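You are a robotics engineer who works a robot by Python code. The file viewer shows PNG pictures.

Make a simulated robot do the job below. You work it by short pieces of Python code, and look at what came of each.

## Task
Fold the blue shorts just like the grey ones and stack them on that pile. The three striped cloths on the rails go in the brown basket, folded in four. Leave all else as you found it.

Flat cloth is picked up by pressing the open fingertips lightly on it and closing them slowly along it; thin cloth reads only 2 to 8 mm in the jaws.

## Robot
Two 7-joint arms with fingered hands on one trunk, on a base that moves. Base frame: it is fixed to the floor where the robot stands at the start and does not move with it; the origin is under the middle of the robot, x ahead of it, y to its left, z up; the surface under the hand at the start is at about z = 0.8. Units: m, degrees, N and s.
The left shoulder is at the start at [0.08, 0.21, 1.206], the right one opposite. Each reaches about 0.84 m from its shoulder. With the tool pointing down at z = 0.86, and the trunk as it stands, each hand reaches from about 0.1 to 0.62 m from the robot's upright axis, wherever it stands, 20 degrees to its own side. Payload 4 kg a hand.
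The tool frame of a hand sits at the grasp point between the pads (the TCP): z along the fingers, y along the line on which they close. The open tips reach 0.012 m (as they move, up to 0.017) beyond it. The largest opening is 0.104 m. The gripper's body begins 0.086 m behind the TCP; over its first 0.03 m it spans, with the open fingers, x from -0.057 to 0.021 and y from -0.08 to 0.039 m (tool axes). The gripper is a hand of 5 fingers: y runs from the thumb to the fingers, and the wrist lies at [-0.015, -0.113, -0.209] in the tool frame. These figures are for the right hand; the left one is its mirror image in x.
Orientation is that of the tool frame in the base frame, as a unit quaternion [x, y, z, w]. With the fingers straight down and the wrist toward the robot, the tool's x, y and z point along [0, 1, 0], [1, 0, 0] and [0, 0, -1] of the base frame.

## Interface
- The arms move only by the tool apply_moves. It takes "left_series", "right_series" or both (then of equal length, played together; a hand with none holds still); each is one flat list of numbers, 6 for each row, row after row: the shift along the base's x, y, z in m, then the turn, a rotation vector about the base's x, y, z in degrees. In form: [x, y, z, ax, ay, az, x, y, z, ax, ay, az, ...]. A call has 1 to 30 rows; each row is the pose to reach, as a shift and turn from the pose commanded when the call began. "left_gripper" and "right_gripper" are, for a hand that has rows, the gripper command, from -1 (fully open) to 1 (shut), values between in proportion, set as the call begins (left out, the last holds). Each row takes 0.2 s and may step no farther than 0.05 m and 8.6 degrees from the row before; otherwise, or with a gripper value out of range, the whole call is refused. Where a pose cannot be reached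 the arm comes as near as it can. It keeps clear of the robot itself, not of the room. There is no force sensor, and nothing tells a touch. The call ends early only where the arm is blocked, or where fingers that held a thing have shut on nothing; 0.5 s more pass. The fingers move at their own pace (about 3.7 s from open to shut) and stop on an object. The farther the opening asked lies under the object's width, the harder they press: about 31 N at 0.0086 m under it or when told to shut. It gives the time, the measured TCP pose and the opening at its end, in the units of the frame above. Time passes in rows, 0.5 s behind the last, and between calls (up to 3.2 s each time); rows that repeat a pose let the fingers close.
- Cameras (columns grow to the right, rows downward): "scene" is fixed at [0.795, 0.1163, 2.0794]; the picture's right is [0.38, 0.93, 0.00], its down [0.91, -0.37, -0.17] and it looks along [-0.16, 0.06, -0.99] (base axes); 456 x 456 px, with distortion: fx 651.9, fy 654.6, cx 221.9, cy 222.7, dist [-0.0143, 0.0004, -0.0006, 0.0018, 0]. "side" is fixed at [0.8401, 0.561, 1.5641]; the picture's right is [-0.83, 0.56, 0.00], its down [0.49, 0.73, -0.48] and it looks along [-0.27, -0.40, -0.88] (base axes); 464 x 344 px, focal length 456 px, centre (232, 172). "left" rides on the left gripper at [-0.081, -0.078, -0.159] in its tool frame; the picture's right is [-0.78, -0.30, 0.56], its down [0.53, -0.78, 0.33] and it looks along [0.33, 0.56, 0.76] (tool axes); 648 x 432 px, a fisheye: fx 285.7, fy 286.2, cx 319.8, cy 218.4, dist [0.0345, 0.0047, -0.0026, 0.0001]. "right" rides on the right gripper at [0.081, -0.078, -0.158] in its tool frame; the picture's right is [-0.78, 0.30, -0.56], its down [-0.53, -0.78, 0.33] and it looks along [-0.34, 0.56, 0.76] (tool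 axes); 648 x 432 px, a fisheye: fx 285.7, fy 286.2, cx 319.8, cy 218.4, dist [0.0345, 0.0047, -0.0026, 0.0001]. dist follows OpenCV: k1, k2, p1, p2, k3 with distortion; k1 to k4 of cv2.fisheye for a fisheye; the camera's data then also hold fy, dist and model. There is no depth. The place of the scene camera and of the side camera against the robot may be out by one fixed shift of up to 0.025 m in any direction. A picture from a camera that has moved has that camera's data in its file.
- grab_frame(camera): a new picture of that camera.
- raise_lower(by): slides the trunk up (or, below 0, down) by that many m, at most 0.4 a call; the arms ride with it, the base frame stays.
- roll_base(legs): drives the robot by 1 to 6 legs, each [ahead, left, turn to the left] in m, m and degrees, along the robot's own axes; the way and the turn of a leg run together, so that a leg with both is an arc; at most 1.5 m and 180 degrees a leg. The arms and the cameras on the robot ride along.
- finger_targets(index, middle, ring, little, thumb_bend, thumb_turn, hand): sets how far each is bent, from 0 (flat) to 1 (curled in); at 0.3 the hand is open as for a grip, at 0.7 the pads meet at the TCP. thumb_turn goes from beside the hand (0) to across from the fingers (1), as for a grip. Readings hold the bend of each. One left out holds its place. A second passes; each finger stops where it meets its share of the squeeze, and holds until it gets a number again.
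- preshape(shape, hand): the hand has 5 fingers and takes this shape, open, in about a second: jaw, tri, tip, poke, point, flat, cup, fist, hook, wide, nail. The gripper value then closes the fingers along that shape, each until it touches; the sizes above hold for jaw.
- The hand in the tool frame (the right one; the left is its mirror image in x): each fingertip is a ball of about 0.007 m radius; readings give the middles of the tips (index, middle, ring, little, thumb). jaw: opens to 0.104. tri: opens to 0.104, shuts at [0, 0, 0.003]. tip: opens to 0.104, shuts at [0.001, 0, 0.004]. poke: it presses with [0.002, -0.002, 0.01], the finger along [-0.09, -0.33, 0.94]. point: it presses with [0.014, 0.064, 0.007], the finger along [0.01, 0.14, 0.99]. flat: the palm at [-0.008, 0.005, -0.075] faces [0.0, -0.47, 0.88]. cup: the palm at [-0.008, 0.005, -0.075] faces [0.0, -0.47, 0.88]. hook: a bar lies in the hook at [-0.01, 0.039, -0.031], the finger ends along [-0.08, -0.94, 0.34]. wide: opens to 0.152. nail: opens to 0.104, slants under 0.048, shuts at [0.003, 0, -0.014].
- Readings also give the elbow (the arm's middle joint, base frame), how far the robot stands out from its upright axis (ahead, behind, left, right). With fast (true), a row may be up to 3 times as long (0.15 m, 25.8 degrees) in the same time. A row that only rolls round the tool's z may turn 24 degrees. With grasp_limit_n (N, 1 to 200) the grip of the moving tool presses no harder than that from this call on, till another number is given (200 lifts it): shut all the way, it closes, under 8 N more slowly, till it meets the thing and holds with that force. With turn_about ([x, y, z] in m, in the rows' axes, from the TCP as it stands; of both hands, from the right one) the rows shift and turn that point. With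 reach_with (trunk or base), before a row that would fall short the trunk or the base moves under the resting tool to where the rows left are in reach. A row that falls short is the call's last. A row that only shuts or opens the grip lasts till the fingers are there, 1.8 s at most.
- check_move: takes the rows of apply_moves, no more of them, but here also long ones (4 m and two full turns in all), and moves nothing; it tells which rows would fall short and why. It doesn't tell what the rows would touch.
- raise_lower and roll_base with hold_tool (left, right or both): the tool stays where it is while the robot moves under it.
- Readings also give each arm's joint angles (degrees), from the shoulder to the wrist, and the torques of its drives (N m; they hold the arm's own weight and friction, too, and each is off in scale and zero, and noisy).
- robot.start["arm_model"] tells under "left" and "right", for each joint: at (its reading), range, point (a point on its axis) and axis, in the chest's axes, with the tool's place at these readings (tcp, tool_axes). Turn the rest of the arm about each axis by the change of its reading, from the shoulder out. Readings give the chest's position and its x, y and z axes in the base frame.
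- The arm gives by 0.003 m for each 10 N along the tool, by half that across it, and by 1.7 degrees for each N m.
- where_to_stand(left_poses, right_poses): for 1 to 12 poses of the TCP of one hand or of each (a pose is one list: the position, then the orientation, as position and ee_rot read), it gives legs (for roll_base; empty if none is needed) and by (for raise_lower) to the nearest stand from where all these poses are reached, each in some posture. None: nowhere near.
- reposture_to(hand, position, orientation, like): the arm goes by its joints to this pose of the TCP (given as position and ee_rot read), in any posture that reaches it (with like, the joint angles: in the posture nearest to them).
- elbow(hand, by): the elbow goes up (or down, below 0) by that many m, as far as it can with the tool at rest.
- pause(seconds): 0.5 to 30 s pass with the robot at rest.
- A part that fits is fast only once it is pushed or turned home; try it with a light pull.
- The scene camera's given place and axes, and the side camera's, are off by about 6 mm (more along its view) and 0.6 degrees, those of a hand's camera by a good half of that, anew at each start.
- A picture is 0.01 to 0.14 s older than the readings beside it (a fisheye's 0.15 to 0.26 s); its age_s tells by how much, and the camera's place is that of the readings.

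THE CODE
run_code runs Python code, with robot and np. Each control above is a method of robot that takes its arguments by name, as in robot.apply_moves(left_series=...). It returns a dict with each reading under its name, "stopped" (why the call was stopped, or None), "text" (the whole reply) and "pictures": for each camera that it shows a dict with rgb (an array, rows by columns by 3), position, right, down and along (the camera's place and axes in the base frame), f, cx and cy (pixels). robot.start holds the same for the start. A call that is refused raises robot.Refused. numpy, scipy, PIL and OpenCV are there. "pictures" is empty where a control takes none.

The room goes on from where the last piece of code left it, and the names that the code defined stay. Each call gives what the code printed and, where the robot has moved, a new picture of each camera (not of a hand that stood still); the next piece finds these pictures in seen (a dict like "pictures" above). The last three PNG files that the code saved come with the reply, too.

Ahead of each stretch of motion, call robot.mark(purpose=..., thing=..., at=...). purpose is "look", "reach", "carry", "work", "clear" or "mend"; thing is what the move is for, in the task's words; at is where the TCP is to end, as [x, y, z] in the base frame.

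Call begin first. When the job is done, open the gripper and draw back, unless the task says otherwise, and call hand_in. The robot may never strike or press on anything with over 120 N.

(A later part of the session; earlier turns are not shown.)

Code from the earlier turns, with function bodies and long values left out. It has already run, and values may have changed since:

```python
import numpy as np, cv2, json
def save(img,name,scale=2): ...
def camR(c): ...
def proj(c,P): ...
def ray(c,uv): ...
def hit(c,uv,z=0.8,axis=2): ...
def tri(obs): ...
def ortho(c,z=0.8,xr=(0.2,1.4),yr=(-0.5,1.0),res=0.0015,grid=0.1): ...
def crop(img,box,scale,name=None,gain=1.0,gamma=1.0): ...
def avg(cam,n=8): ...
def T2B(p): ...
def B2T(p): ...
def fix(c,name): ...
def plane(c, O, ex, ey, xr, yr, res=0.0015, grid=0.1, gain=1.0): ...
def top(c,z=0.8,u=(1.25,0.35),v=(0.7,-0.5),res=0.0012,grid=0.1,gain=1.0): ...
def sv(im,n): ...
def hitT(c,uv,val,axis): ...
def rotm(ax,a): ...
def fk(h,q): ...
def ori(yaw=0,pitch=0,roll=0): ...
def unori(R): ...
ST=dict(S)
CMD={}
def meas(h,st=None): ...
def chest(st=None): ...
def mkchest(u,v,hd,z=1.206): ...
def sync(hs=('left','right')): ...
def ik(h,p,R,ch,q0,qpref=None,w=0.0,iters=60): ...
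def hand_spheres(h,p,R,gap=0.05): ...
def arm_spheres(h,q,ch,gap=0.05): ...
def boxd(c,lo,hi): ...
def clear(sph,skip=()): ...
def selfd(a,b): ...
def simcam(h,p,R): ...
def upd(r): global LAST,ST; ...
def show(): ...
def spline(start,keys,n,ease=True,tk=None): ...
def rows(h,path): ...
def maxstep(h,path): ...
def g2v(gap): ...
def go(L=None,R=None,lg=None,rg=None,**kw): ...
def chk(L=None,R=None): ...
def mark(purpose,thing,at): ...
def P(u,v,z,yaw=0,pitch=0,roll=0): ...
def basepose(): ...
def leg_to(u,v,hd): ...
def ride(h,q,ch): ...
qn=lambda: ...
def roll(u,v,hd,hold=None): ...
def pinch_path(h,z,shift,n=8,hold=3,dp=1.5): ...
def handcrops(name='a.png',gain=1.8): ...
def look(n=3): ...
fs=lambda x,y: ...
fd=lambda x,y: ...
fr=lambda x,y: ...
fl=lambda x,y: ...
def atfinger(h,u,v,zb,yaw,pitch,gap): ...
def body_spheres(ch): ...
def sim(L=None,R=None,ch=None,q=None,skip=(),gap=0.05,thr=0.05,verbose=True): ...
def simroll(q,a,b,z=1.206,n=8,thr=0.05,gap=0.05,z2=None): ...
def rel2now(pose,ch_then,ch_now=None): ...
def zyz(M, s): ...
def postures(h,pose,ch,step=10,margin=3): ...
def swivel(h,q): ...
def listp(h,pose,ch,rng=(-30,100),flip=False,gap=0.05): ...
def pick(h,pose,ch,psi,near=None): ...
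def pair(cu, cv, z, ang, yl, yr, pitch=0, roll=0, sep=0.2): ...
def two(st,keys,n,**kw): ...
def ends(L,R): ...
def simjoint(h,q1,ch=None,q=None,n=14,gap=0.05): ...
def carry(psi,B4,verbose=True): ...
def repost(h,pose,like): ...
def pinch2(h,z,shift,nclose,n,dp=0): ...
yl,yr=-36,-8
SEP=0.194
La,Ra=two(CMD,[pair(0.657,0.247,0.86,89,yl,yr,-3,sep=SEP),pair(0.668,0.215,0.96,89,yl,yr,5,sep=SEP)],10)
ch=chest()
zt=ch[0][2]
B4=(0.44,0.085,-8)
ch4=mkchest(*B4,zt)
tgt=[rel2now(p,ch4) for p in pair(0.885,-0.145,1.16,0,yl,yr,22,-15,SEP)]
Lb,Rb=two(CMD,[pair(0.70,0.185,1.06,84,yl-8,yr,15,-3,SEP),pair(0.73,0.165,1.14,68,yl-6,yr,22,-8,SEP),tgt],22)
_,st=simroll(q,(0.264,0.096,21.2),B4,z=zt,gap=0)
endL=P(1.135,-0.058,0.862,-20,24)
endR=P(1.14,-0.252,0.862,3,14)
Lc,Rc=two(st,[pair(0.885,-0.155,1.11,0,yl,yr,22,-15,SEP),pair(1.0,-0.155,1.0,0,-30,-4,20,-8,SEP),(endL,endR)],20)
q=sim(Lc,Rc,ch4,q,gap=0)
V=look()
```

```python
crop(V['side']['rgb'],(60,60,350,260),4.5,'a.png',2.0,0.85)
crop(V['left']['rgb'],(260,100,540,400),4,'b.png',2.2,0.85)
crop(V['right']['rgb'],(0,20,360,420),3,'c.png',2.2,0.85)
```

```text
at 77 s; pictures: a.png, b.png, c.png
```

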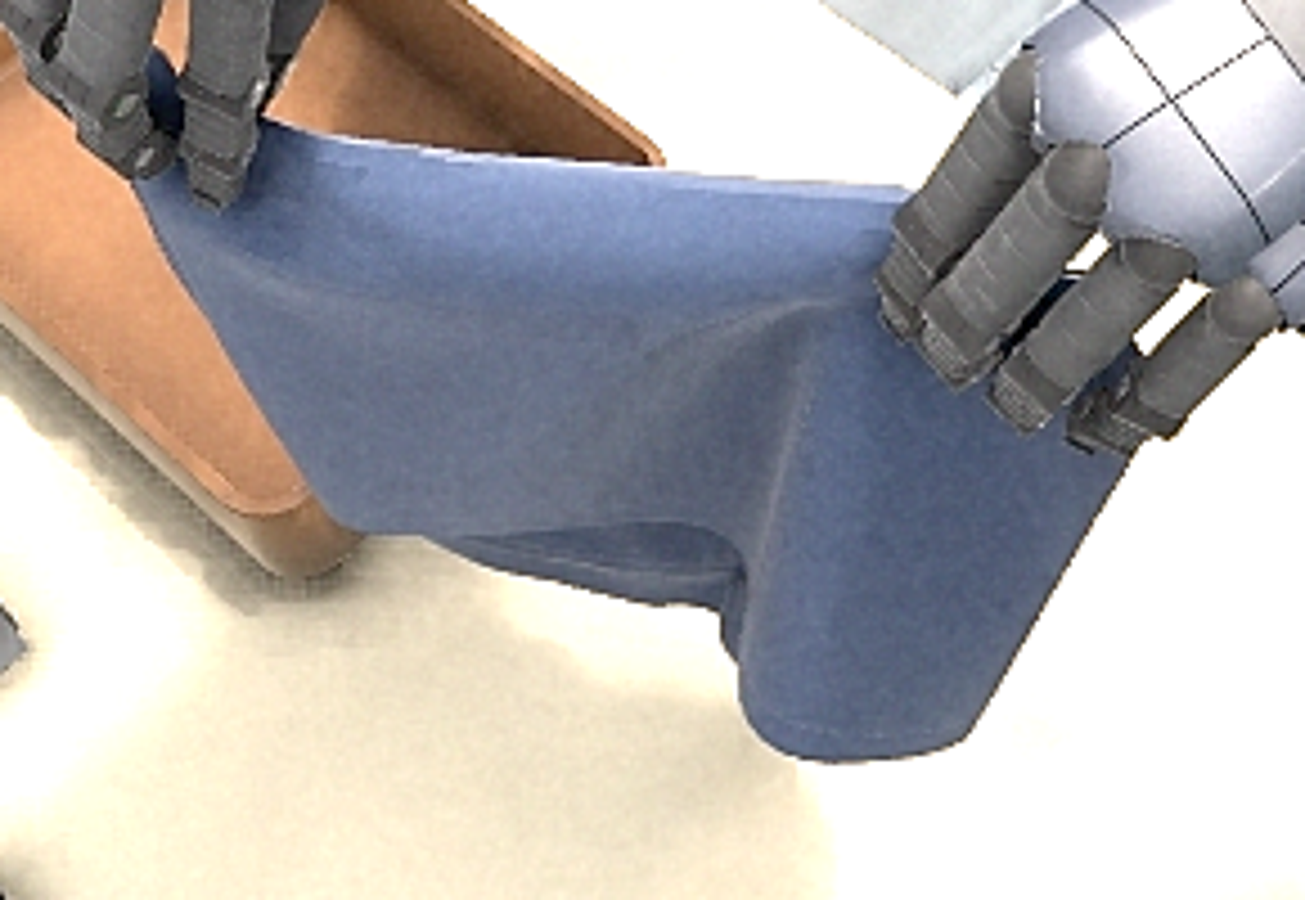

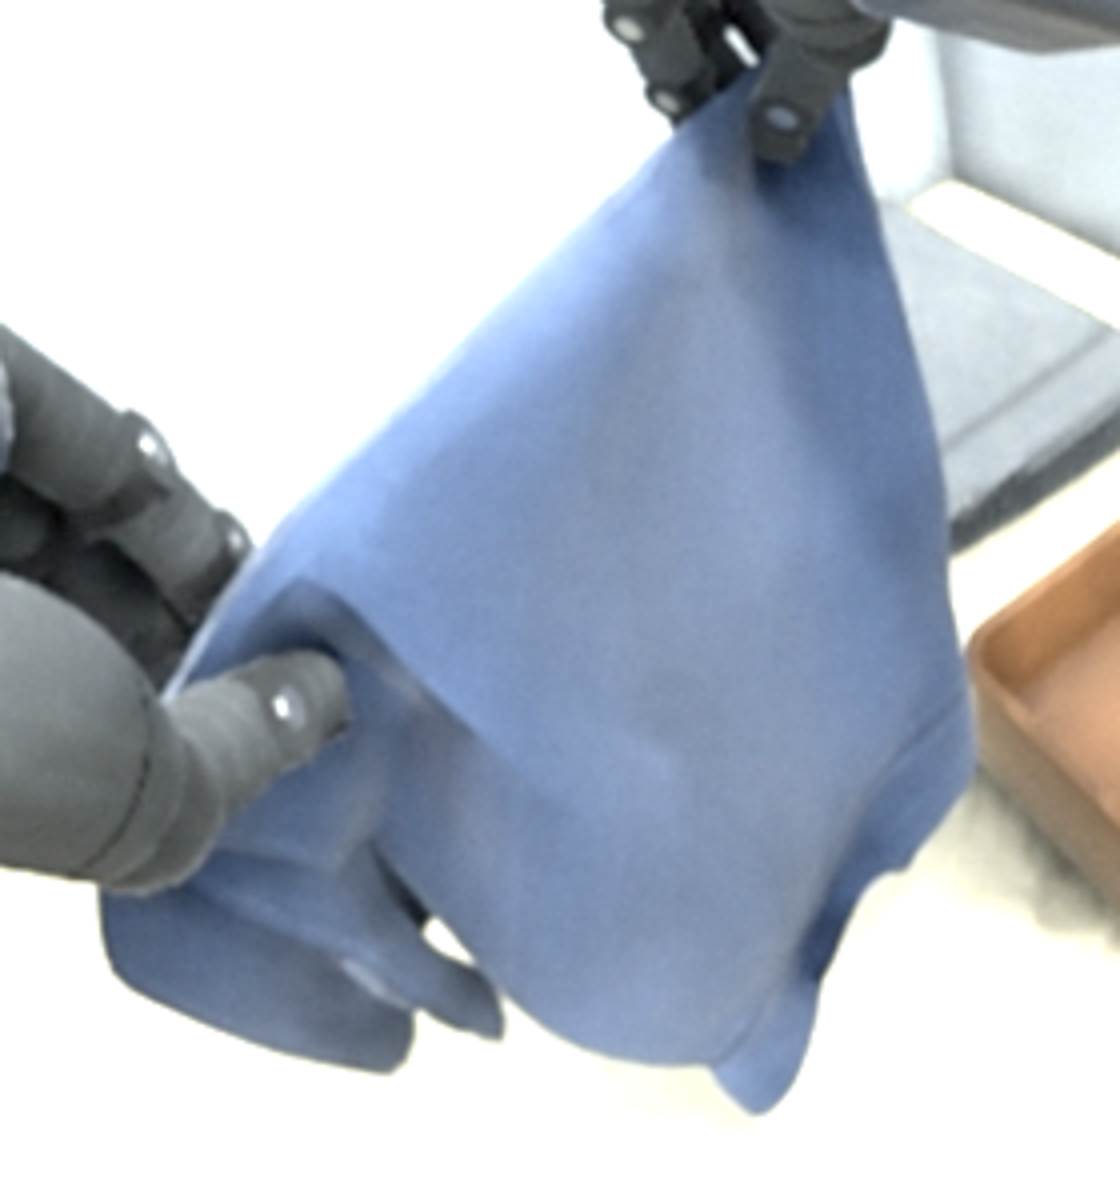

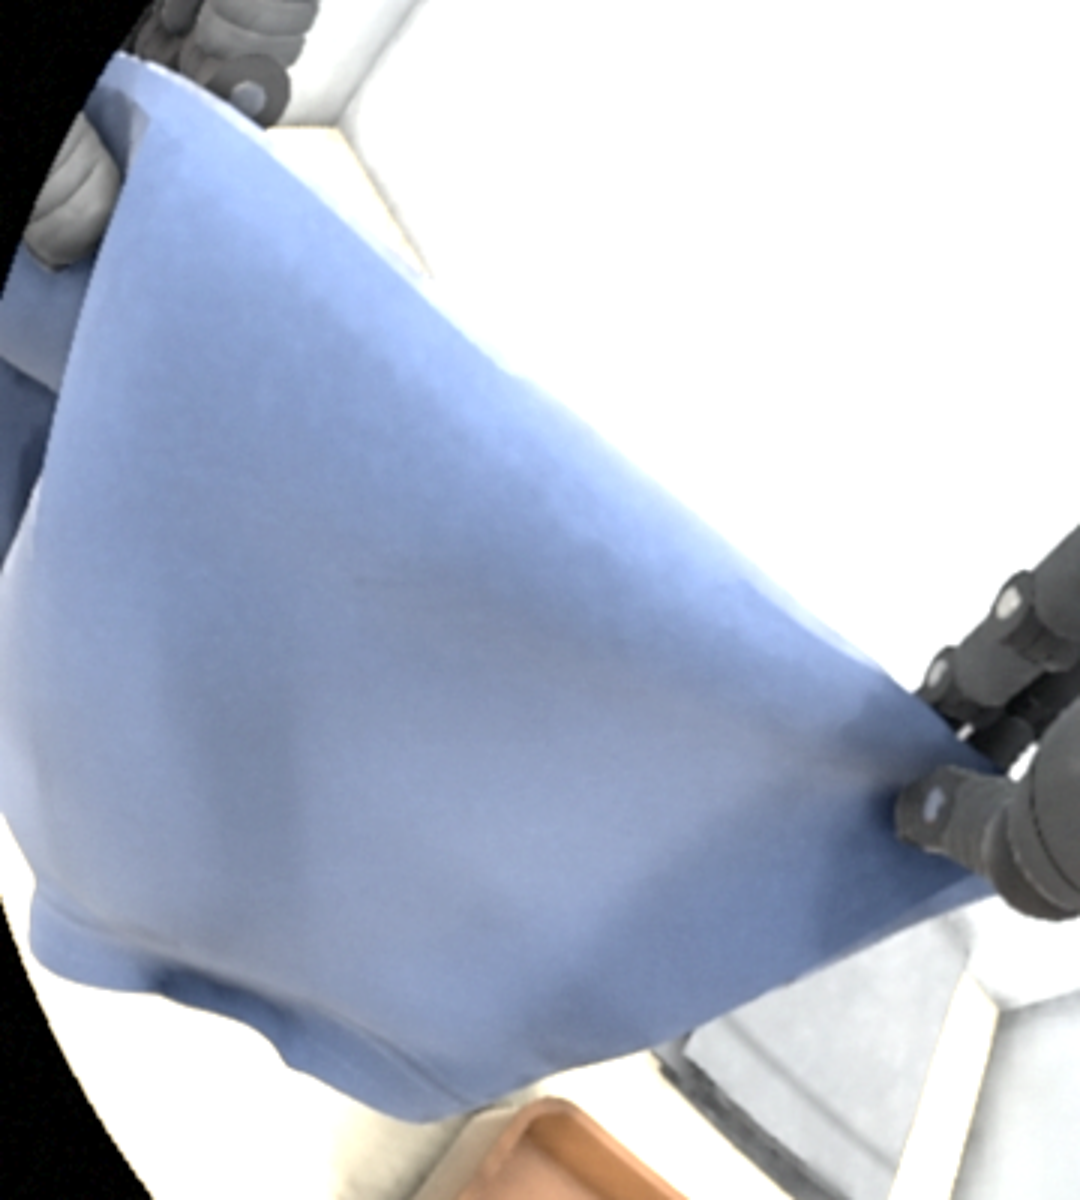

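```python
mark('carry','blue shorts',[0.885,-0.242,1.16])
r=upd(robot.elbow(hand='right',by=-0.017)); show(); print({h:round(swivel(h,q)) for h,q in qn().items()})
_=simroll(qn(),(0.265,0.096,21.2),B4,z=zt,gap=0)
```

```text
left p [0.7191 0.1974 1.158 ] ypr [ -6.6  21.7 -15.1] err [ 0.0008 -0.0001 -0.001 ] gap 0.0 elbow [0.393 0.317 1.045] q [-23.4, 29.8, -5.7, 115.2, 13.0, -84.6, 10.7]
right p [0.8122 0.0291 1.1594] ypr [ 21.   21.8 -14.5] err [-0.0008  0.001   0.0006] gap 0.0 elbow [ 0.536 -0.107  1.043] q [32.5, 28.4, -33.1, 128.7, -1.8, -94.2, 2.7]
chest [0.266 0.097 1.315] hd 21.2 t 78.3 out [0.52, 0.27, 0.29, 0.35]
{'left': 3, 'right': 15}
roll near {('right', 'clothR'): (0.028, 'elbow', 8), ('right', 'railR'): (0.039, 'knuck', 8)} {'left': (array([ 0.883, -0.049,  1.161]), array([-36.,  22., -15.])), 'right': (array([ 0.882, -0.241,  1.163]), array([ -8.,  22., -15.]))}
at 78 s; pictures: scene, side
```

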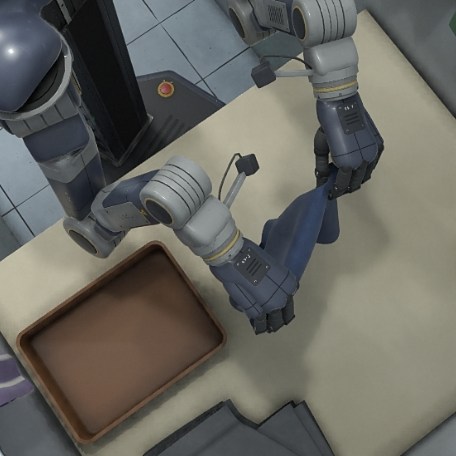

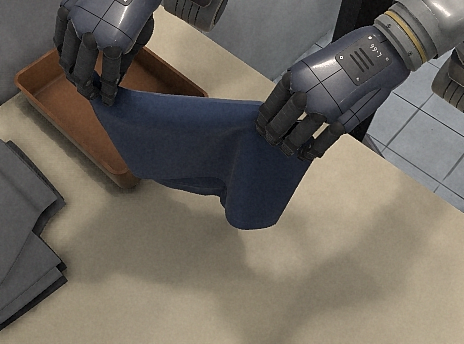

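```python
roll(0.437,0.085,-8); show(); print(basepose()); print(ST['left_fingertips'],ST['right_fingertips'])
V=look()
```

```text
left p [ 0.8832 -0.0477  1.1585] ypr [-35.8  21.9 -15. ] err [0. 0. 0.] gap 0.0 elbow [0.657 0.217 1.045] q [-23.3, 29.7, -5.7, 115.3, 13.0, -84.5, 10.6]
right p [ 0.8825 -0.2401  1.1596] ypr [ -8.1  21.7 -14.6] err [0. 0. 0.] gap 0.0 elbow [ 0.575 -0.224  1.043] q [32.6, 28.4, -33.2, 128.7, -1.8, -94.3, 2.7]
chest [0.438 0.085 1.315] hd -7.9 t 81.2 out [0.52, 0.27, 0.29, 0.35]
(np.float64(0.4339777959845644), np.float64(0.08699288817127422), -7.800000000000001)
[[-0.0039, 0.0113, 0.0039], [0.0107, 0.0005, 0.0034], [0.0269, -0.0002, -0.0003], [0.0433, 0.0021, -0.0131], [-0.0084, -0.0058, 0.001]] [[0.0059, 0.0015, 0.0043], [-0.0125, 0.0036, 0.0051], [-0.0276, 0.002, 0.0009], [-0.043, 0.0024, -0.0129], [-0.0038, -0.0163, 0.0034]]
at 82 s; pictures: scene, right, left, side
```

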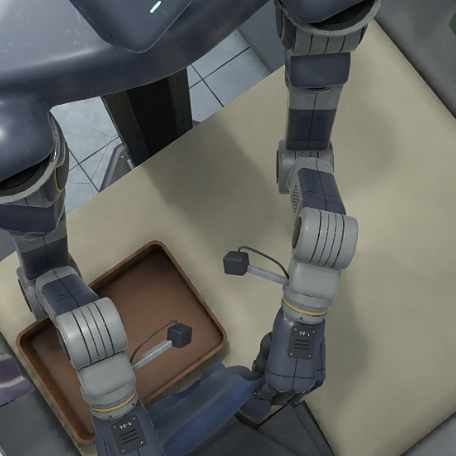

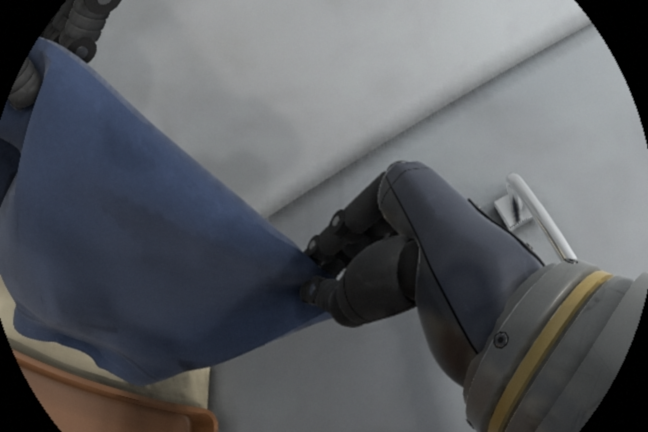

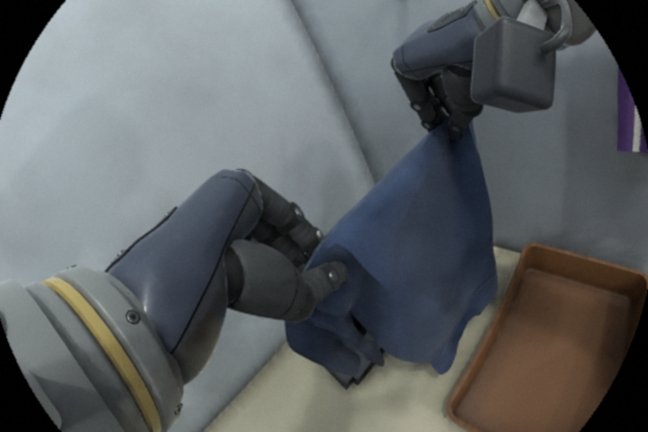

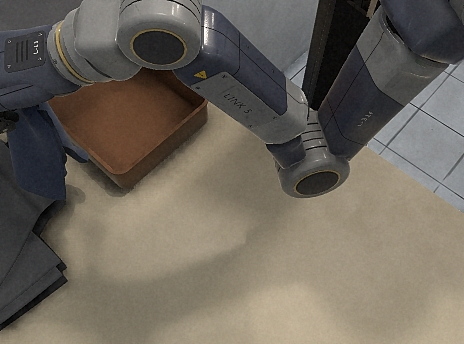

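```python
for nm,o in {'outer':[(V['left'],(443,374)),(V['right'],(16,333))],'outer2':[(V['left'],(443,374)),(V['side'],(86,162))],'centre':[(V['left'],(497,292)),(V['right'],(143,385))],
 'hem':[(V['left'],(288,342)),(V['side'],(62,202))]}.items():
    p,e=tri(o); print(nm,B2T(p).round(3),e)
crop(V['side']['rgb'],(0,80,130,260),6,'a.png',2.2,0.85)
crop(V['left']['rgb'],(260,100,540,400),4,'b.png',2.2,0.85)
```

```text
outer [ 0.835 -0.083  0.912] [0.0037, 0.0037]
outer2 [ 0.841 -0.085  0.903] [0.0, 0.0]
centre [ 0.834 -0.248  0.87 ] [0.001, 0.001]
hem [0.933 0.019 1.058] [0.0209, 0.0209]
at 82 s; pictures: a.png, b.png
```

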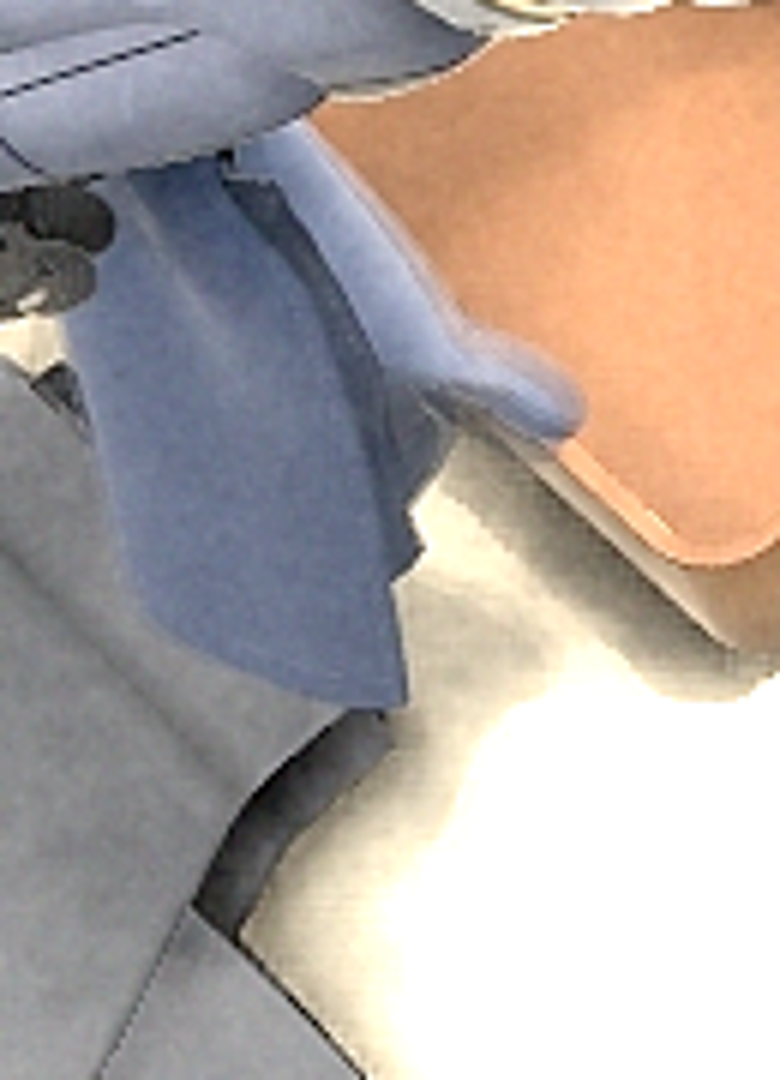

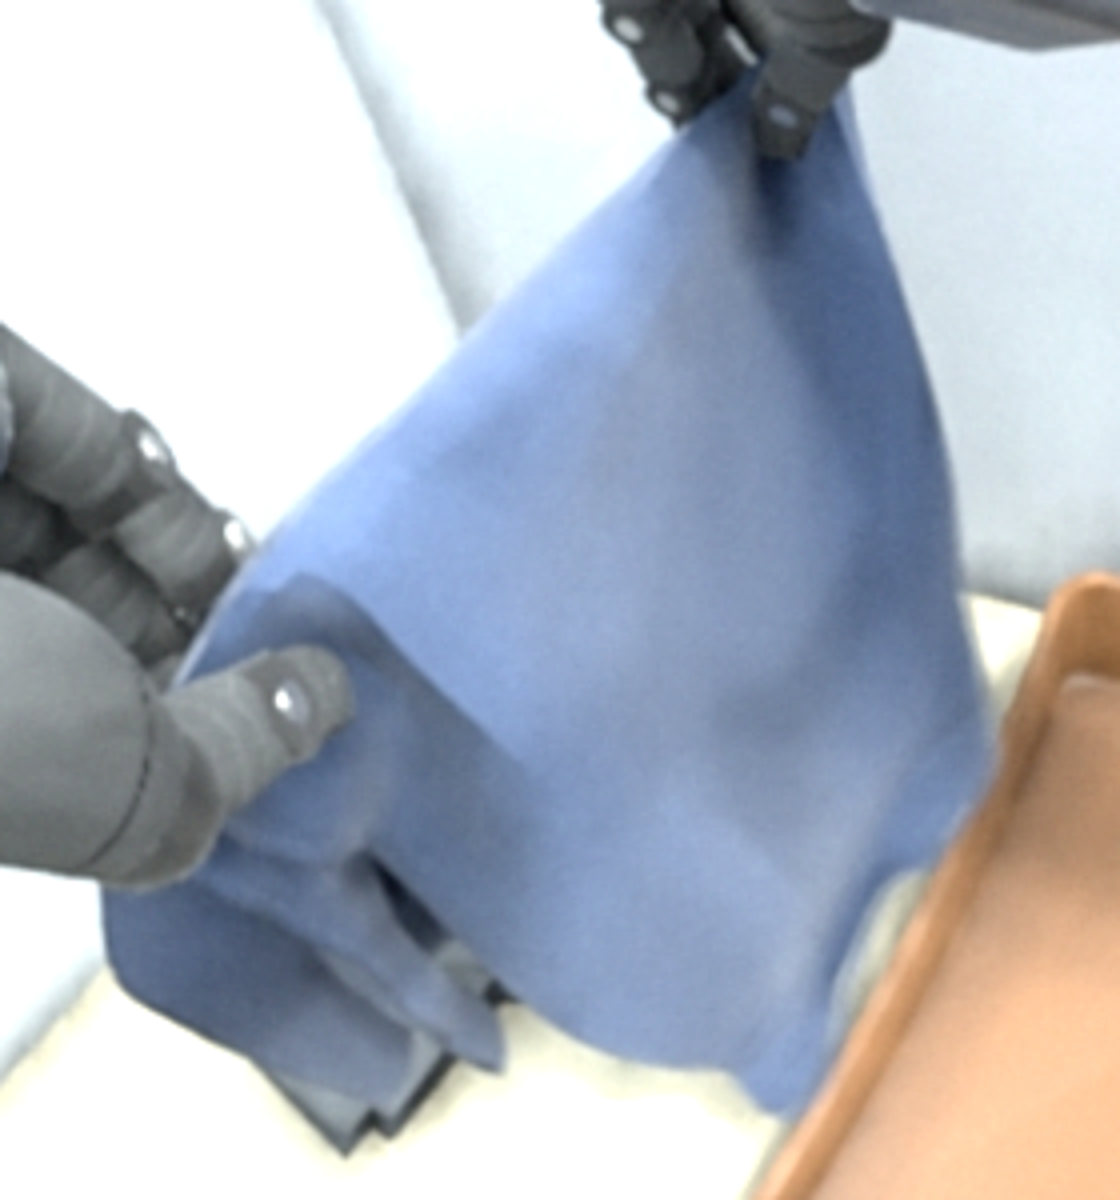

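```python
k1=(P(0.895,-0.065,1.10,-27,28,2),P(0.895,-0.255,1.10,-7,15,-13))
k2=(P(0.96,-0.07,0.99,-22,28,4),P(0.96,-0.26,0.99,-2,12,-4))
k3=(P(1.05,-0.072,0.905,-20,26,2),P(1.05,-0.262,0.905,2,12,0))
k4=(P(1.13,-0.072,0.865,-18,24,0),P(1.133,-0.262,0.865,3,12,0))
La,Ra=two(CMD,[k1],7); q=sim(La,Ra,gap=0); chk(La,Ra)
Lb,Rb=two(ends(La,Ra),[k2,k3,k4],18); q=sim(Lb,Rb,q=q,gap=0); chk(La+Lb,Ra+Rb)
```

```text
ikerr {'left': 0, 'right': 0} j6 {'left': 83, 'right': 93} self (0.032, 'cam', 'cam', 5) body (0.123, 'wrist', 'chest', 'left', 4)
  near {('right', 'railR'): (0.043, 'knuck', 0), ('right', 'clothR'): (0.03, 'elbow', 0)}
   left [-33.  21. -16. 109. -26. -72.  26.] elbow [0.615 0.226 1.028]
   right [ 36.  24. -33. 120.   2. -87.  -2.] elbow [ 0.554 -0.214  1.033]
check: every row is in reach
ikerr {'left': 0, 'right': 0} j6 {'left': 70, 'right': 85} self (0.032, 'cam', 'cam', 0) body (0.132, 'wrist', 'chest', 'left', 0)
  near {('right', 'railR'): (0.038, 'wrist', 3), ('right', 'clothR'): (-0.005, 'elbow', 14), ('right', 'wallR'): (0.046, 'wrist', 15), ('left', 'pile'): (0.025, 'tip', 17), ('right', 'wallB'): (0.007, 'fing', 17), ('right', 'pile'): (0.026, 'tip', 17), ('left', 'wallB'): (0.011, 'fing', 17)}
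   left [-24.  49.  -9.  20. -54. -18.  70.] elbow [0.725 0.17  1.103]
   right [ 15.  53. -29.  22.  50. -27. -33.] elbow [ 0.693 -0.233  1.12 ]
check: every row is in reach
at 83 s; pictures: scene, side
```

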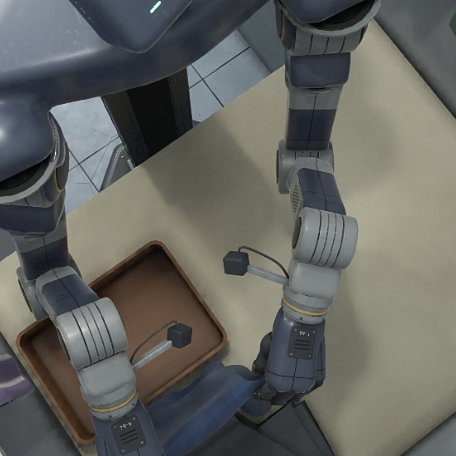

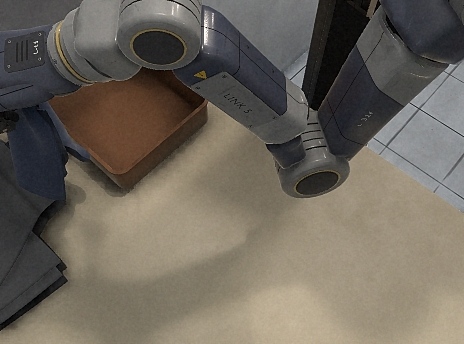

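```python
k1b=(P(0.925,-0.068,1.045,-24,28,4),P(0.925,-0.258,1.045,-5,13,-9))
La,Ra=two(CMD,[(P(0.905,-0.063,1.11,-28,27,0),P(0.905,-0.253,1.11,-7,16,-13)),k1b],9)
mark('carry','blue shorts',k4[1][0])
go(La,Ra); show(); print(ST['left_fingertips'],ST['right_fingertips'])
V=look()
crop(V['side']['rgb'],(0,80,160,300),5,'a.png',2.2,0.85)
crop(V['left']['rgb'],(260,100,600,432),3.5,'b.png',2.2,0.85)
```

```text
left p [ 0.9244 -0.068   1.0445] ypr [-23.9  28.1   3.9] err [-0.0006  0.     -0.0005] gap 0.0 elbow [0.606 0.236 1.025] q [-32.9, 18.8, -15.8, 98.6, -33.2, -63.0, 34.3]
right p [ 0.9247 -0.2576  1.0452] ypr [-5.1 13.3 -9.3] err [-0.0003  0.0004  0.0002] gap 0.0 elbow [ 0.54  -0.201  1.027] q [36.4, 20.0, -31.1, 110.5, 6.6, -76.3, -5.3]
chest [0.438 0.085 1.315] hd -7.9 t 85.1 out [0.57, 0.27, 0.3, 0.33]
[[-0.006, 0.0108, 0.0036], [0.0108, 0.0008, 0.0052], [0.0269, -0.0002, -0.0003], [0.0433, 0.0021, -0.0131], [-0.0098, -0.0064, 0.0017]] [[0.0059, 0.0008, 0.0045], [-0.0125, 0.0036, 0.0051], [-0.0276, 0.002, 0.0009], [-0.043, 0.0024, -0.0129], [-0.0038, -0.0163, 0.0034]]
at 85 s; pictures: scene, right, left, side, a.png, b.png
```

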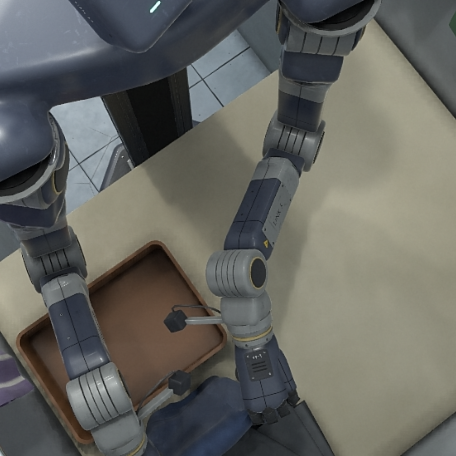

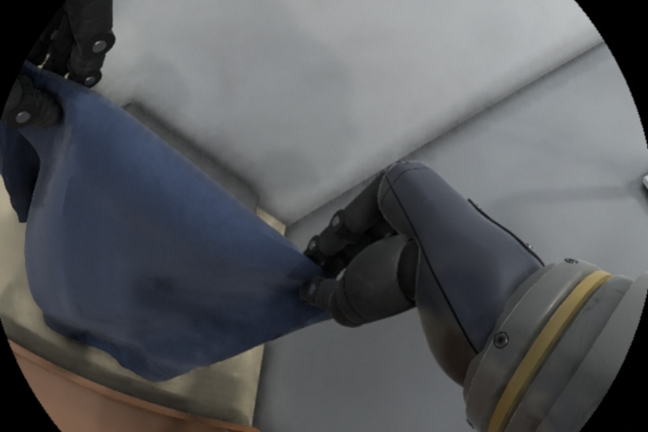

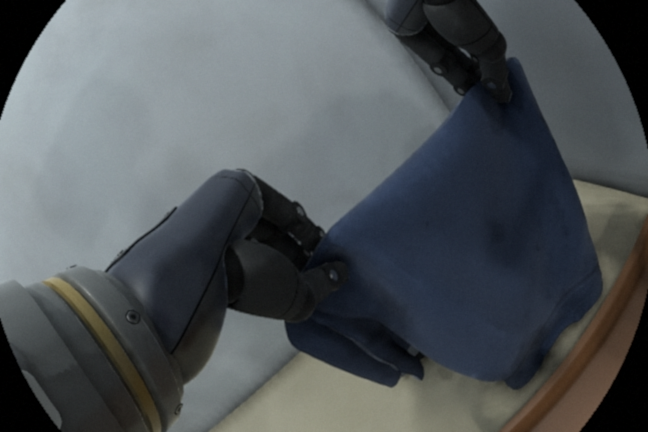

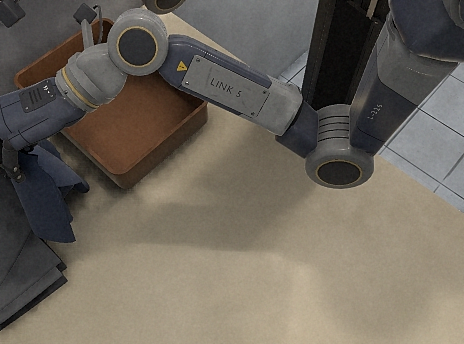

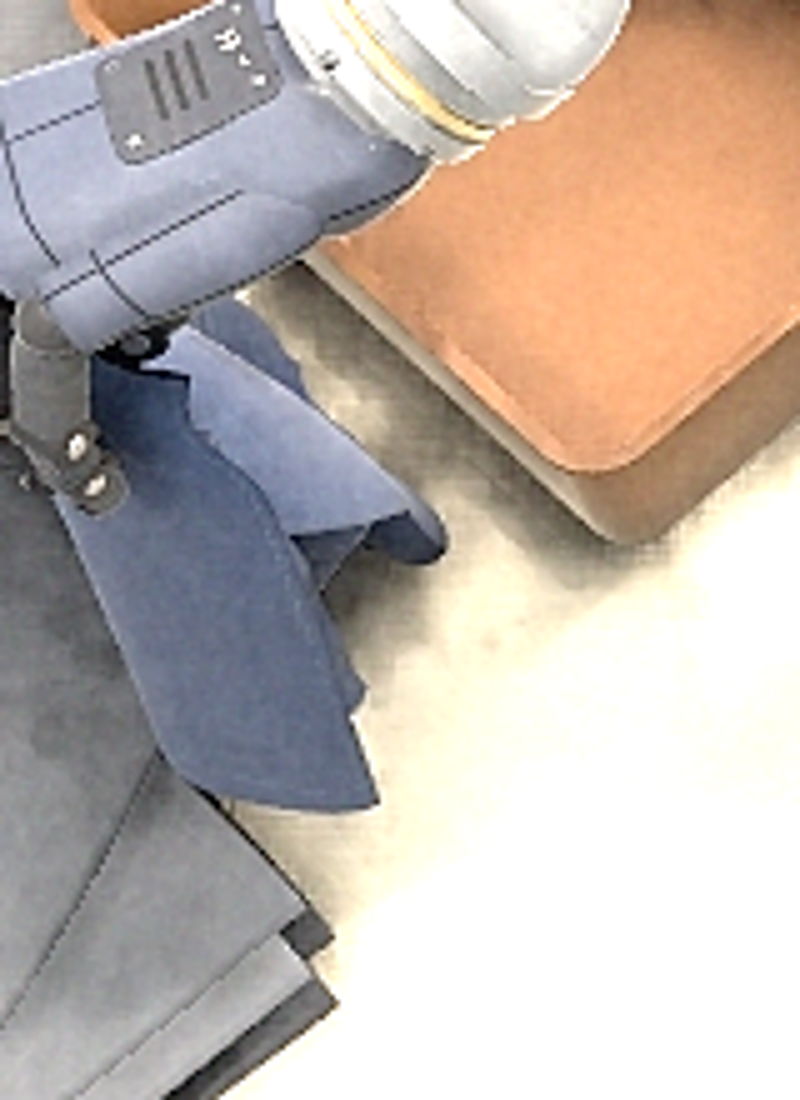

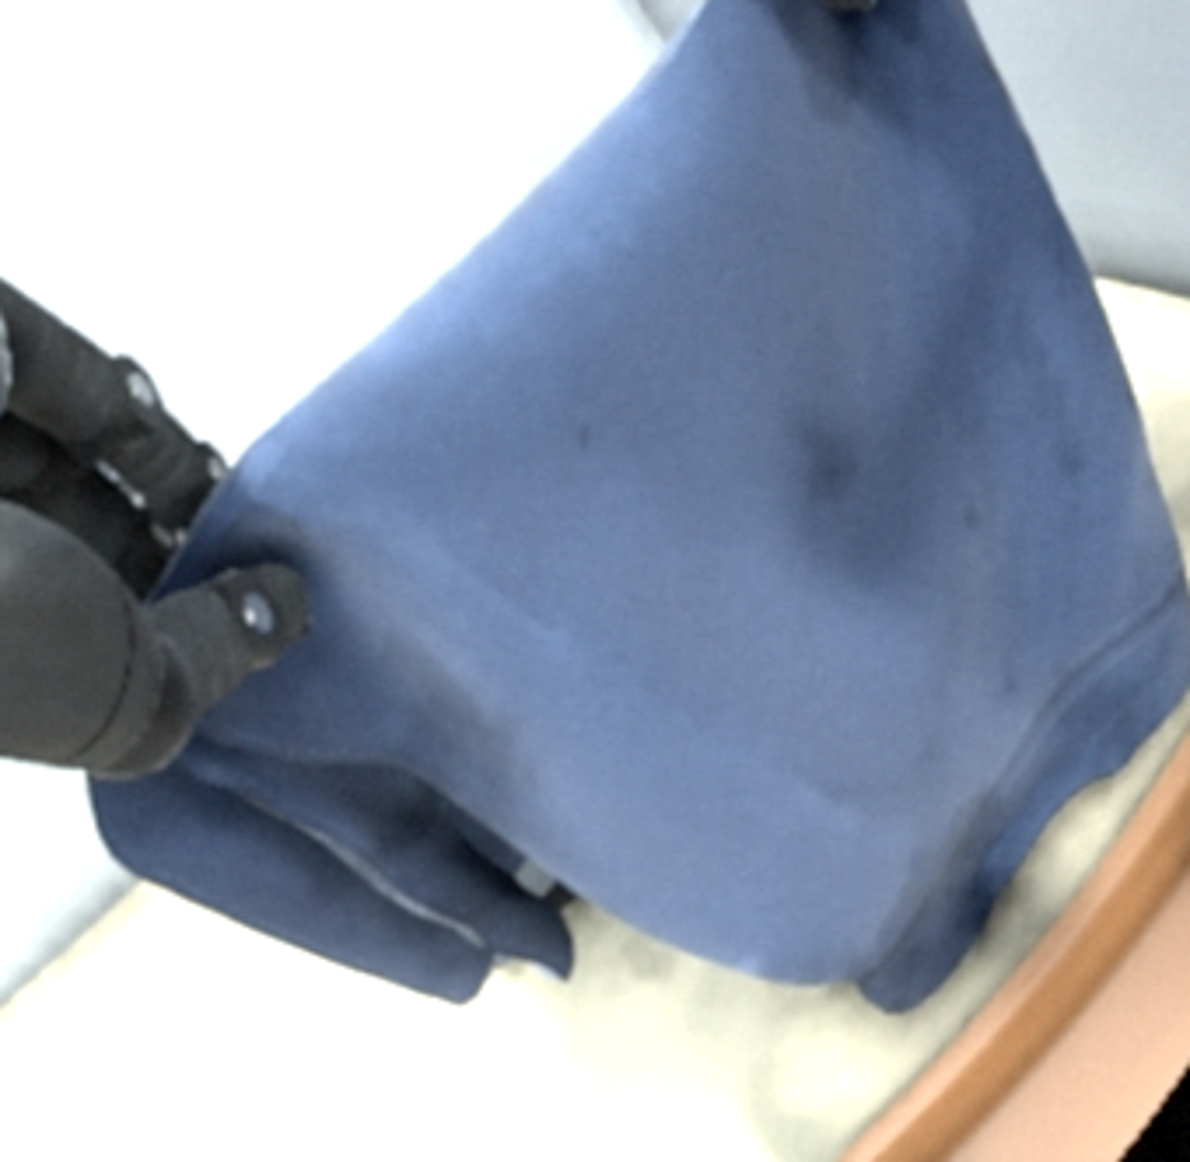

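```python
Lb,Rb=two(CMD,[k2,k3,k4],17); sim(Lb,Rb,gap=0)
go(Lb,Rb); show(); print(ST['left_fingertips'],ST['right_fingertips'])
V=look()
crop(V['side']['rgb'],(0,80,160,344),4,'a.png',2.2,0.85)
sv(top(V['scene'],z=0.84,u=(1.2,0.75),v=(0.1,-0.4),res=0.0006,grid=0.05,gain=1.7),'b.png')
```

```text
ikerr {'left': 0, 'right': 0} j6 {'left': 61, 'right': 75} self (0.032, 'cam', 'cam', 0) body (0.16, 'elbow', 'col', 'left', 2)
  near {('right', 'railR'): (0.04, 'wrist', 0), ('right', 'clothR'): (-0.004, 'elbow', 13), ('right', 'wallR'): (0.046, 'wrist', 14), ('left', 'pile'): (0.025, 'tip', 16), ('right', 'pile'): (0.026, 'tip', 16), ('left', 'wallB'): (0.011, 'fing', 16), ('right', 'wallB'): (0.007, 'fing', 16)}
   left [-24.  49. -10.  19. -54. -18.  70.] elbow [0.725 0.17  1.103]
   right [ 15.  53. -28.  21.  49. -27. -34.] elbow [ 0.693 -0.231  1.12 ]
left p [ 1.1297 -0.072   0.8655] ypr [-18.1  24.1   0.2] err [-0.0003  0.      0.0005] gap 0.0 elbow [0.721 0.174 1.099] q [-24.5, 47.7, -9.7, 22.0, -52.3, -18.5, 67.5]
right p [ 1.1329 -0.262   0.8648] ypr [ 2.7 12.1 -0.1] err [-0.0001  0.     -0.0002] gap 0.0 elbow [ 0.688 -0.231  1.115] q [15.5, 51.7, -28.4, 24.1, 46.9, -27.1, -31.3]
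chest [0.439 0.085 1.315] hd -7.9 t 90.0 out [0.78, 0.27, 0.29, 0.34]
[[-0.006, 0.0108, 0.0036], [0.0108, 0.0008, 0.0052], [0.0269, -0.0002, -0.0003], [0.0433, 0.0021, -0.0131], [-0.0098, -0.0064, 0.0017]] [[0.0061, 0.0024, 0.0039], [-0.0125, 0.0036, 0.0051], [-0.0276, 0.002, 0.0009], [-0.043, 0.0024, -0.0129], [-0.0032, -0.0167, 0.0031]]
at 90 s; pictures: scene, right, left, side, a.png, b.png
```

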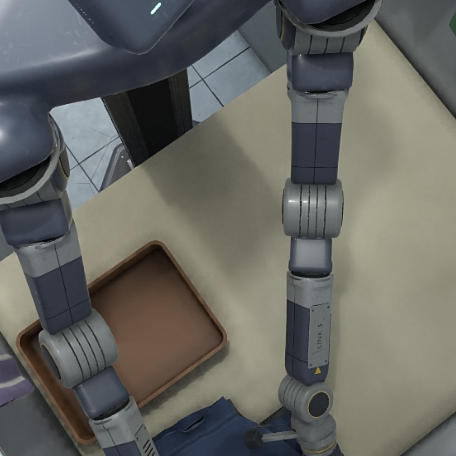

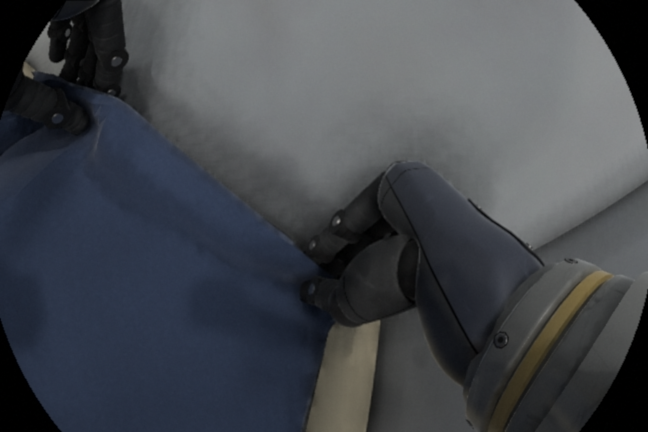

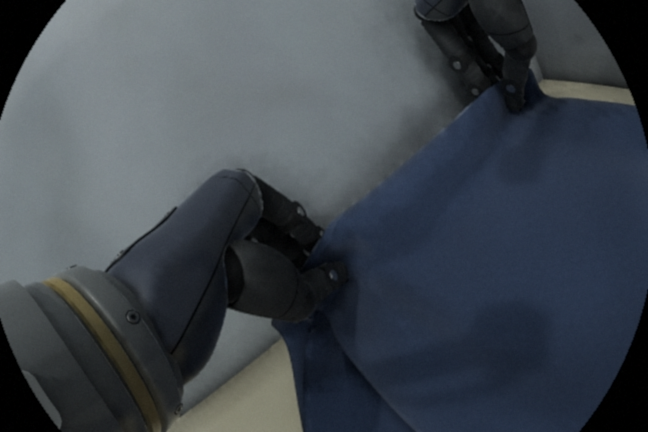

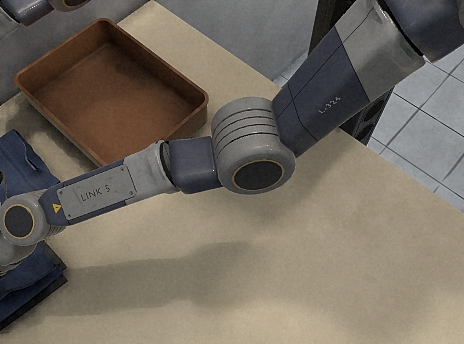

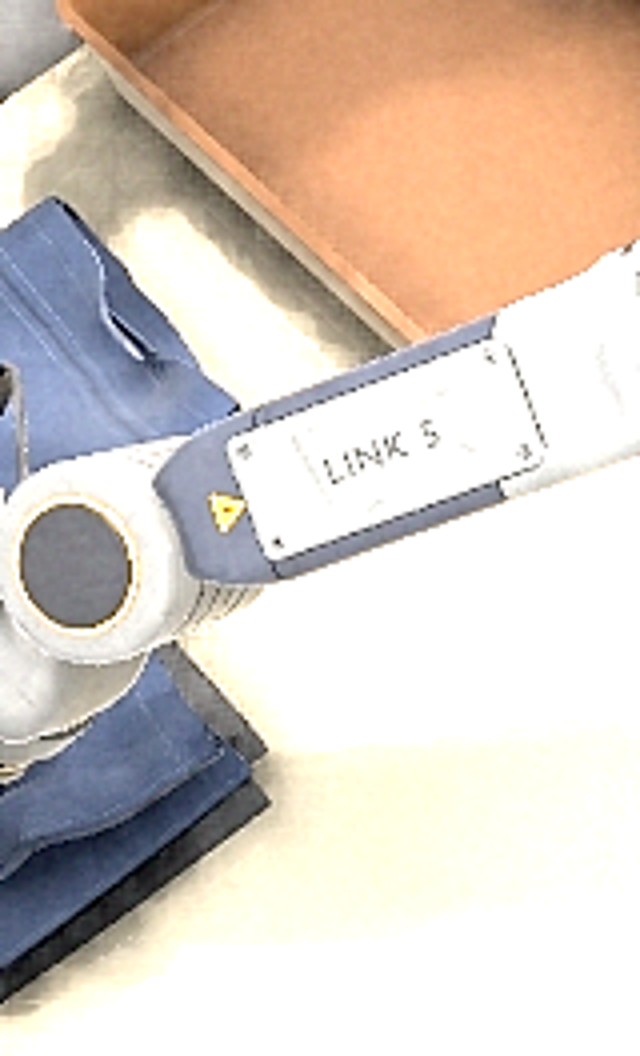

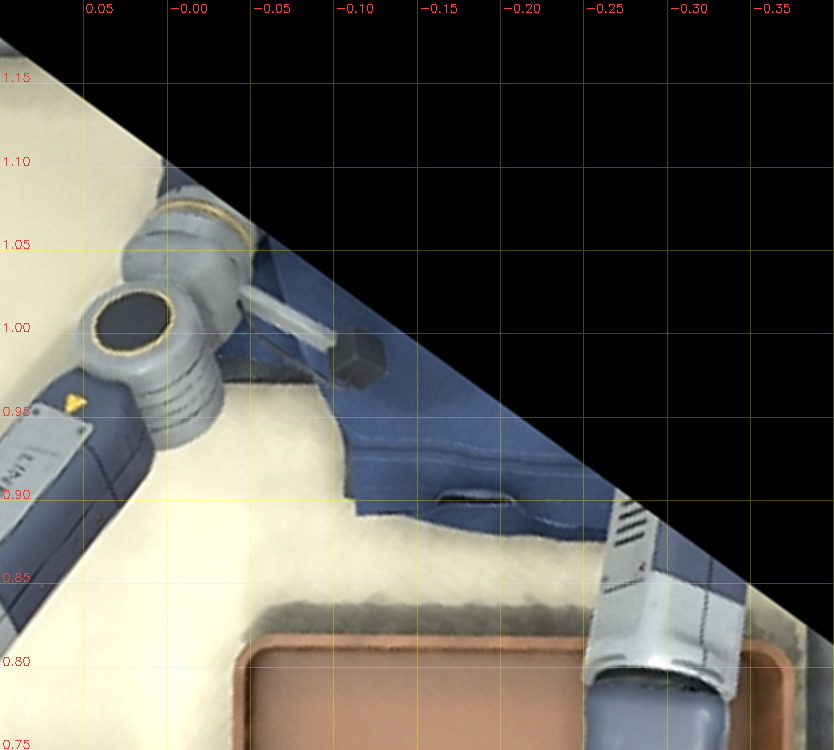

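```python
o1=(P(1.125,-0.07,0.861,-18,24,0),P(1.126,-0.261,0.860,3,15,0))
o2=(P(1.125,-0.068,0.925,-18,24,0),P(1.126,-0.258,0.925,3,17,0))
o3=(P(1.0,0.03,1.0,-18,10,0),P(1.0,-0.2,0.99,0,5,0))
La,Ra=two(CMD,[o1],6); Lb,Rb=two(ends(La,Ra),[o2,o3],12)
sim(La+Lb,Ra+Rb,gap=0.03); chk(La+Lb,Ra+Rb)
mark('clear','blue shorts',o3[1][0])
go(La+Lb,Ra+Rb,lg=0.032,rg=0.032); show()
V=look()
a=top(V['right'],z=0.845,u=(1.22,0.82),v=(0.1,-0.4),res=0.0007,grid=0.05,gain=1.9)
b=top(V['left'],z=0.845,u=(1.22,0.82),v=(0.1,-0.4),res=0.0007,grid=0.05,gain=1.9)
sv(np.hstack([a,b]),'a.png'); save(V['right']['rgb'],'b.png'); save(V['left']['rgb'],'c.png')
```

```text
ikerr {'left': 0, 'right': 0} j6 {'left': 70, 'right': 71} self (0.031, 'cam', 'cam', 10) body (0.199, 'elbow', 'chest', 'left', 0)
  near {('left', 'wallB'): (0.005, 'fing', 0), ('left', 'pile'): (0.014, 'tip', 5), ('right', 'wallR'): (0.046, 'wrist', 0), ('right', 'wallB'): (0.001, 'fing', 0), ('right', 'clothR'): (-0.008, 'elbow', 11), ('right', 'pile'): (0.016, 'tip', 5)}
   left [-17.  26.  -8.  91.  -8. -71.  15.] elbow [0.648 0.237 1.037]
   right [ 27.  33. -33.  86.  18. -71.   1.] elbow [ 0.601 -0.228  1.052]
check: every row is in reach
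left p [1.     0.0311 1.0004] ypr [-18.3  10.2   0.1] err [-0.      0.0011  0.0004] gap 0.0307 elbow [0.646 0.239 1.035] q [-17.0, 25.7, -8.1, 91.2, -8.4, -70.7, 14.8]
right p [ 0.9999 -0.1994  0.9901] ypr [-0.2  5.1  0.2] err [-0.0001  0.0006  0.0001] gap 0.0312 elbow [ 0.599 -0.225  1.052] q [27.1, 32.2, -32.8, 87.0, 17.5, -71.5, 1.4]
chest [0.438 0.085 1.314] hd -7.9 t 94.2 out [0.66, 0.27, 0.29, 0.35]
at 94 s; pictures: scene, right, left, side, a.png, b.png, c.png
```

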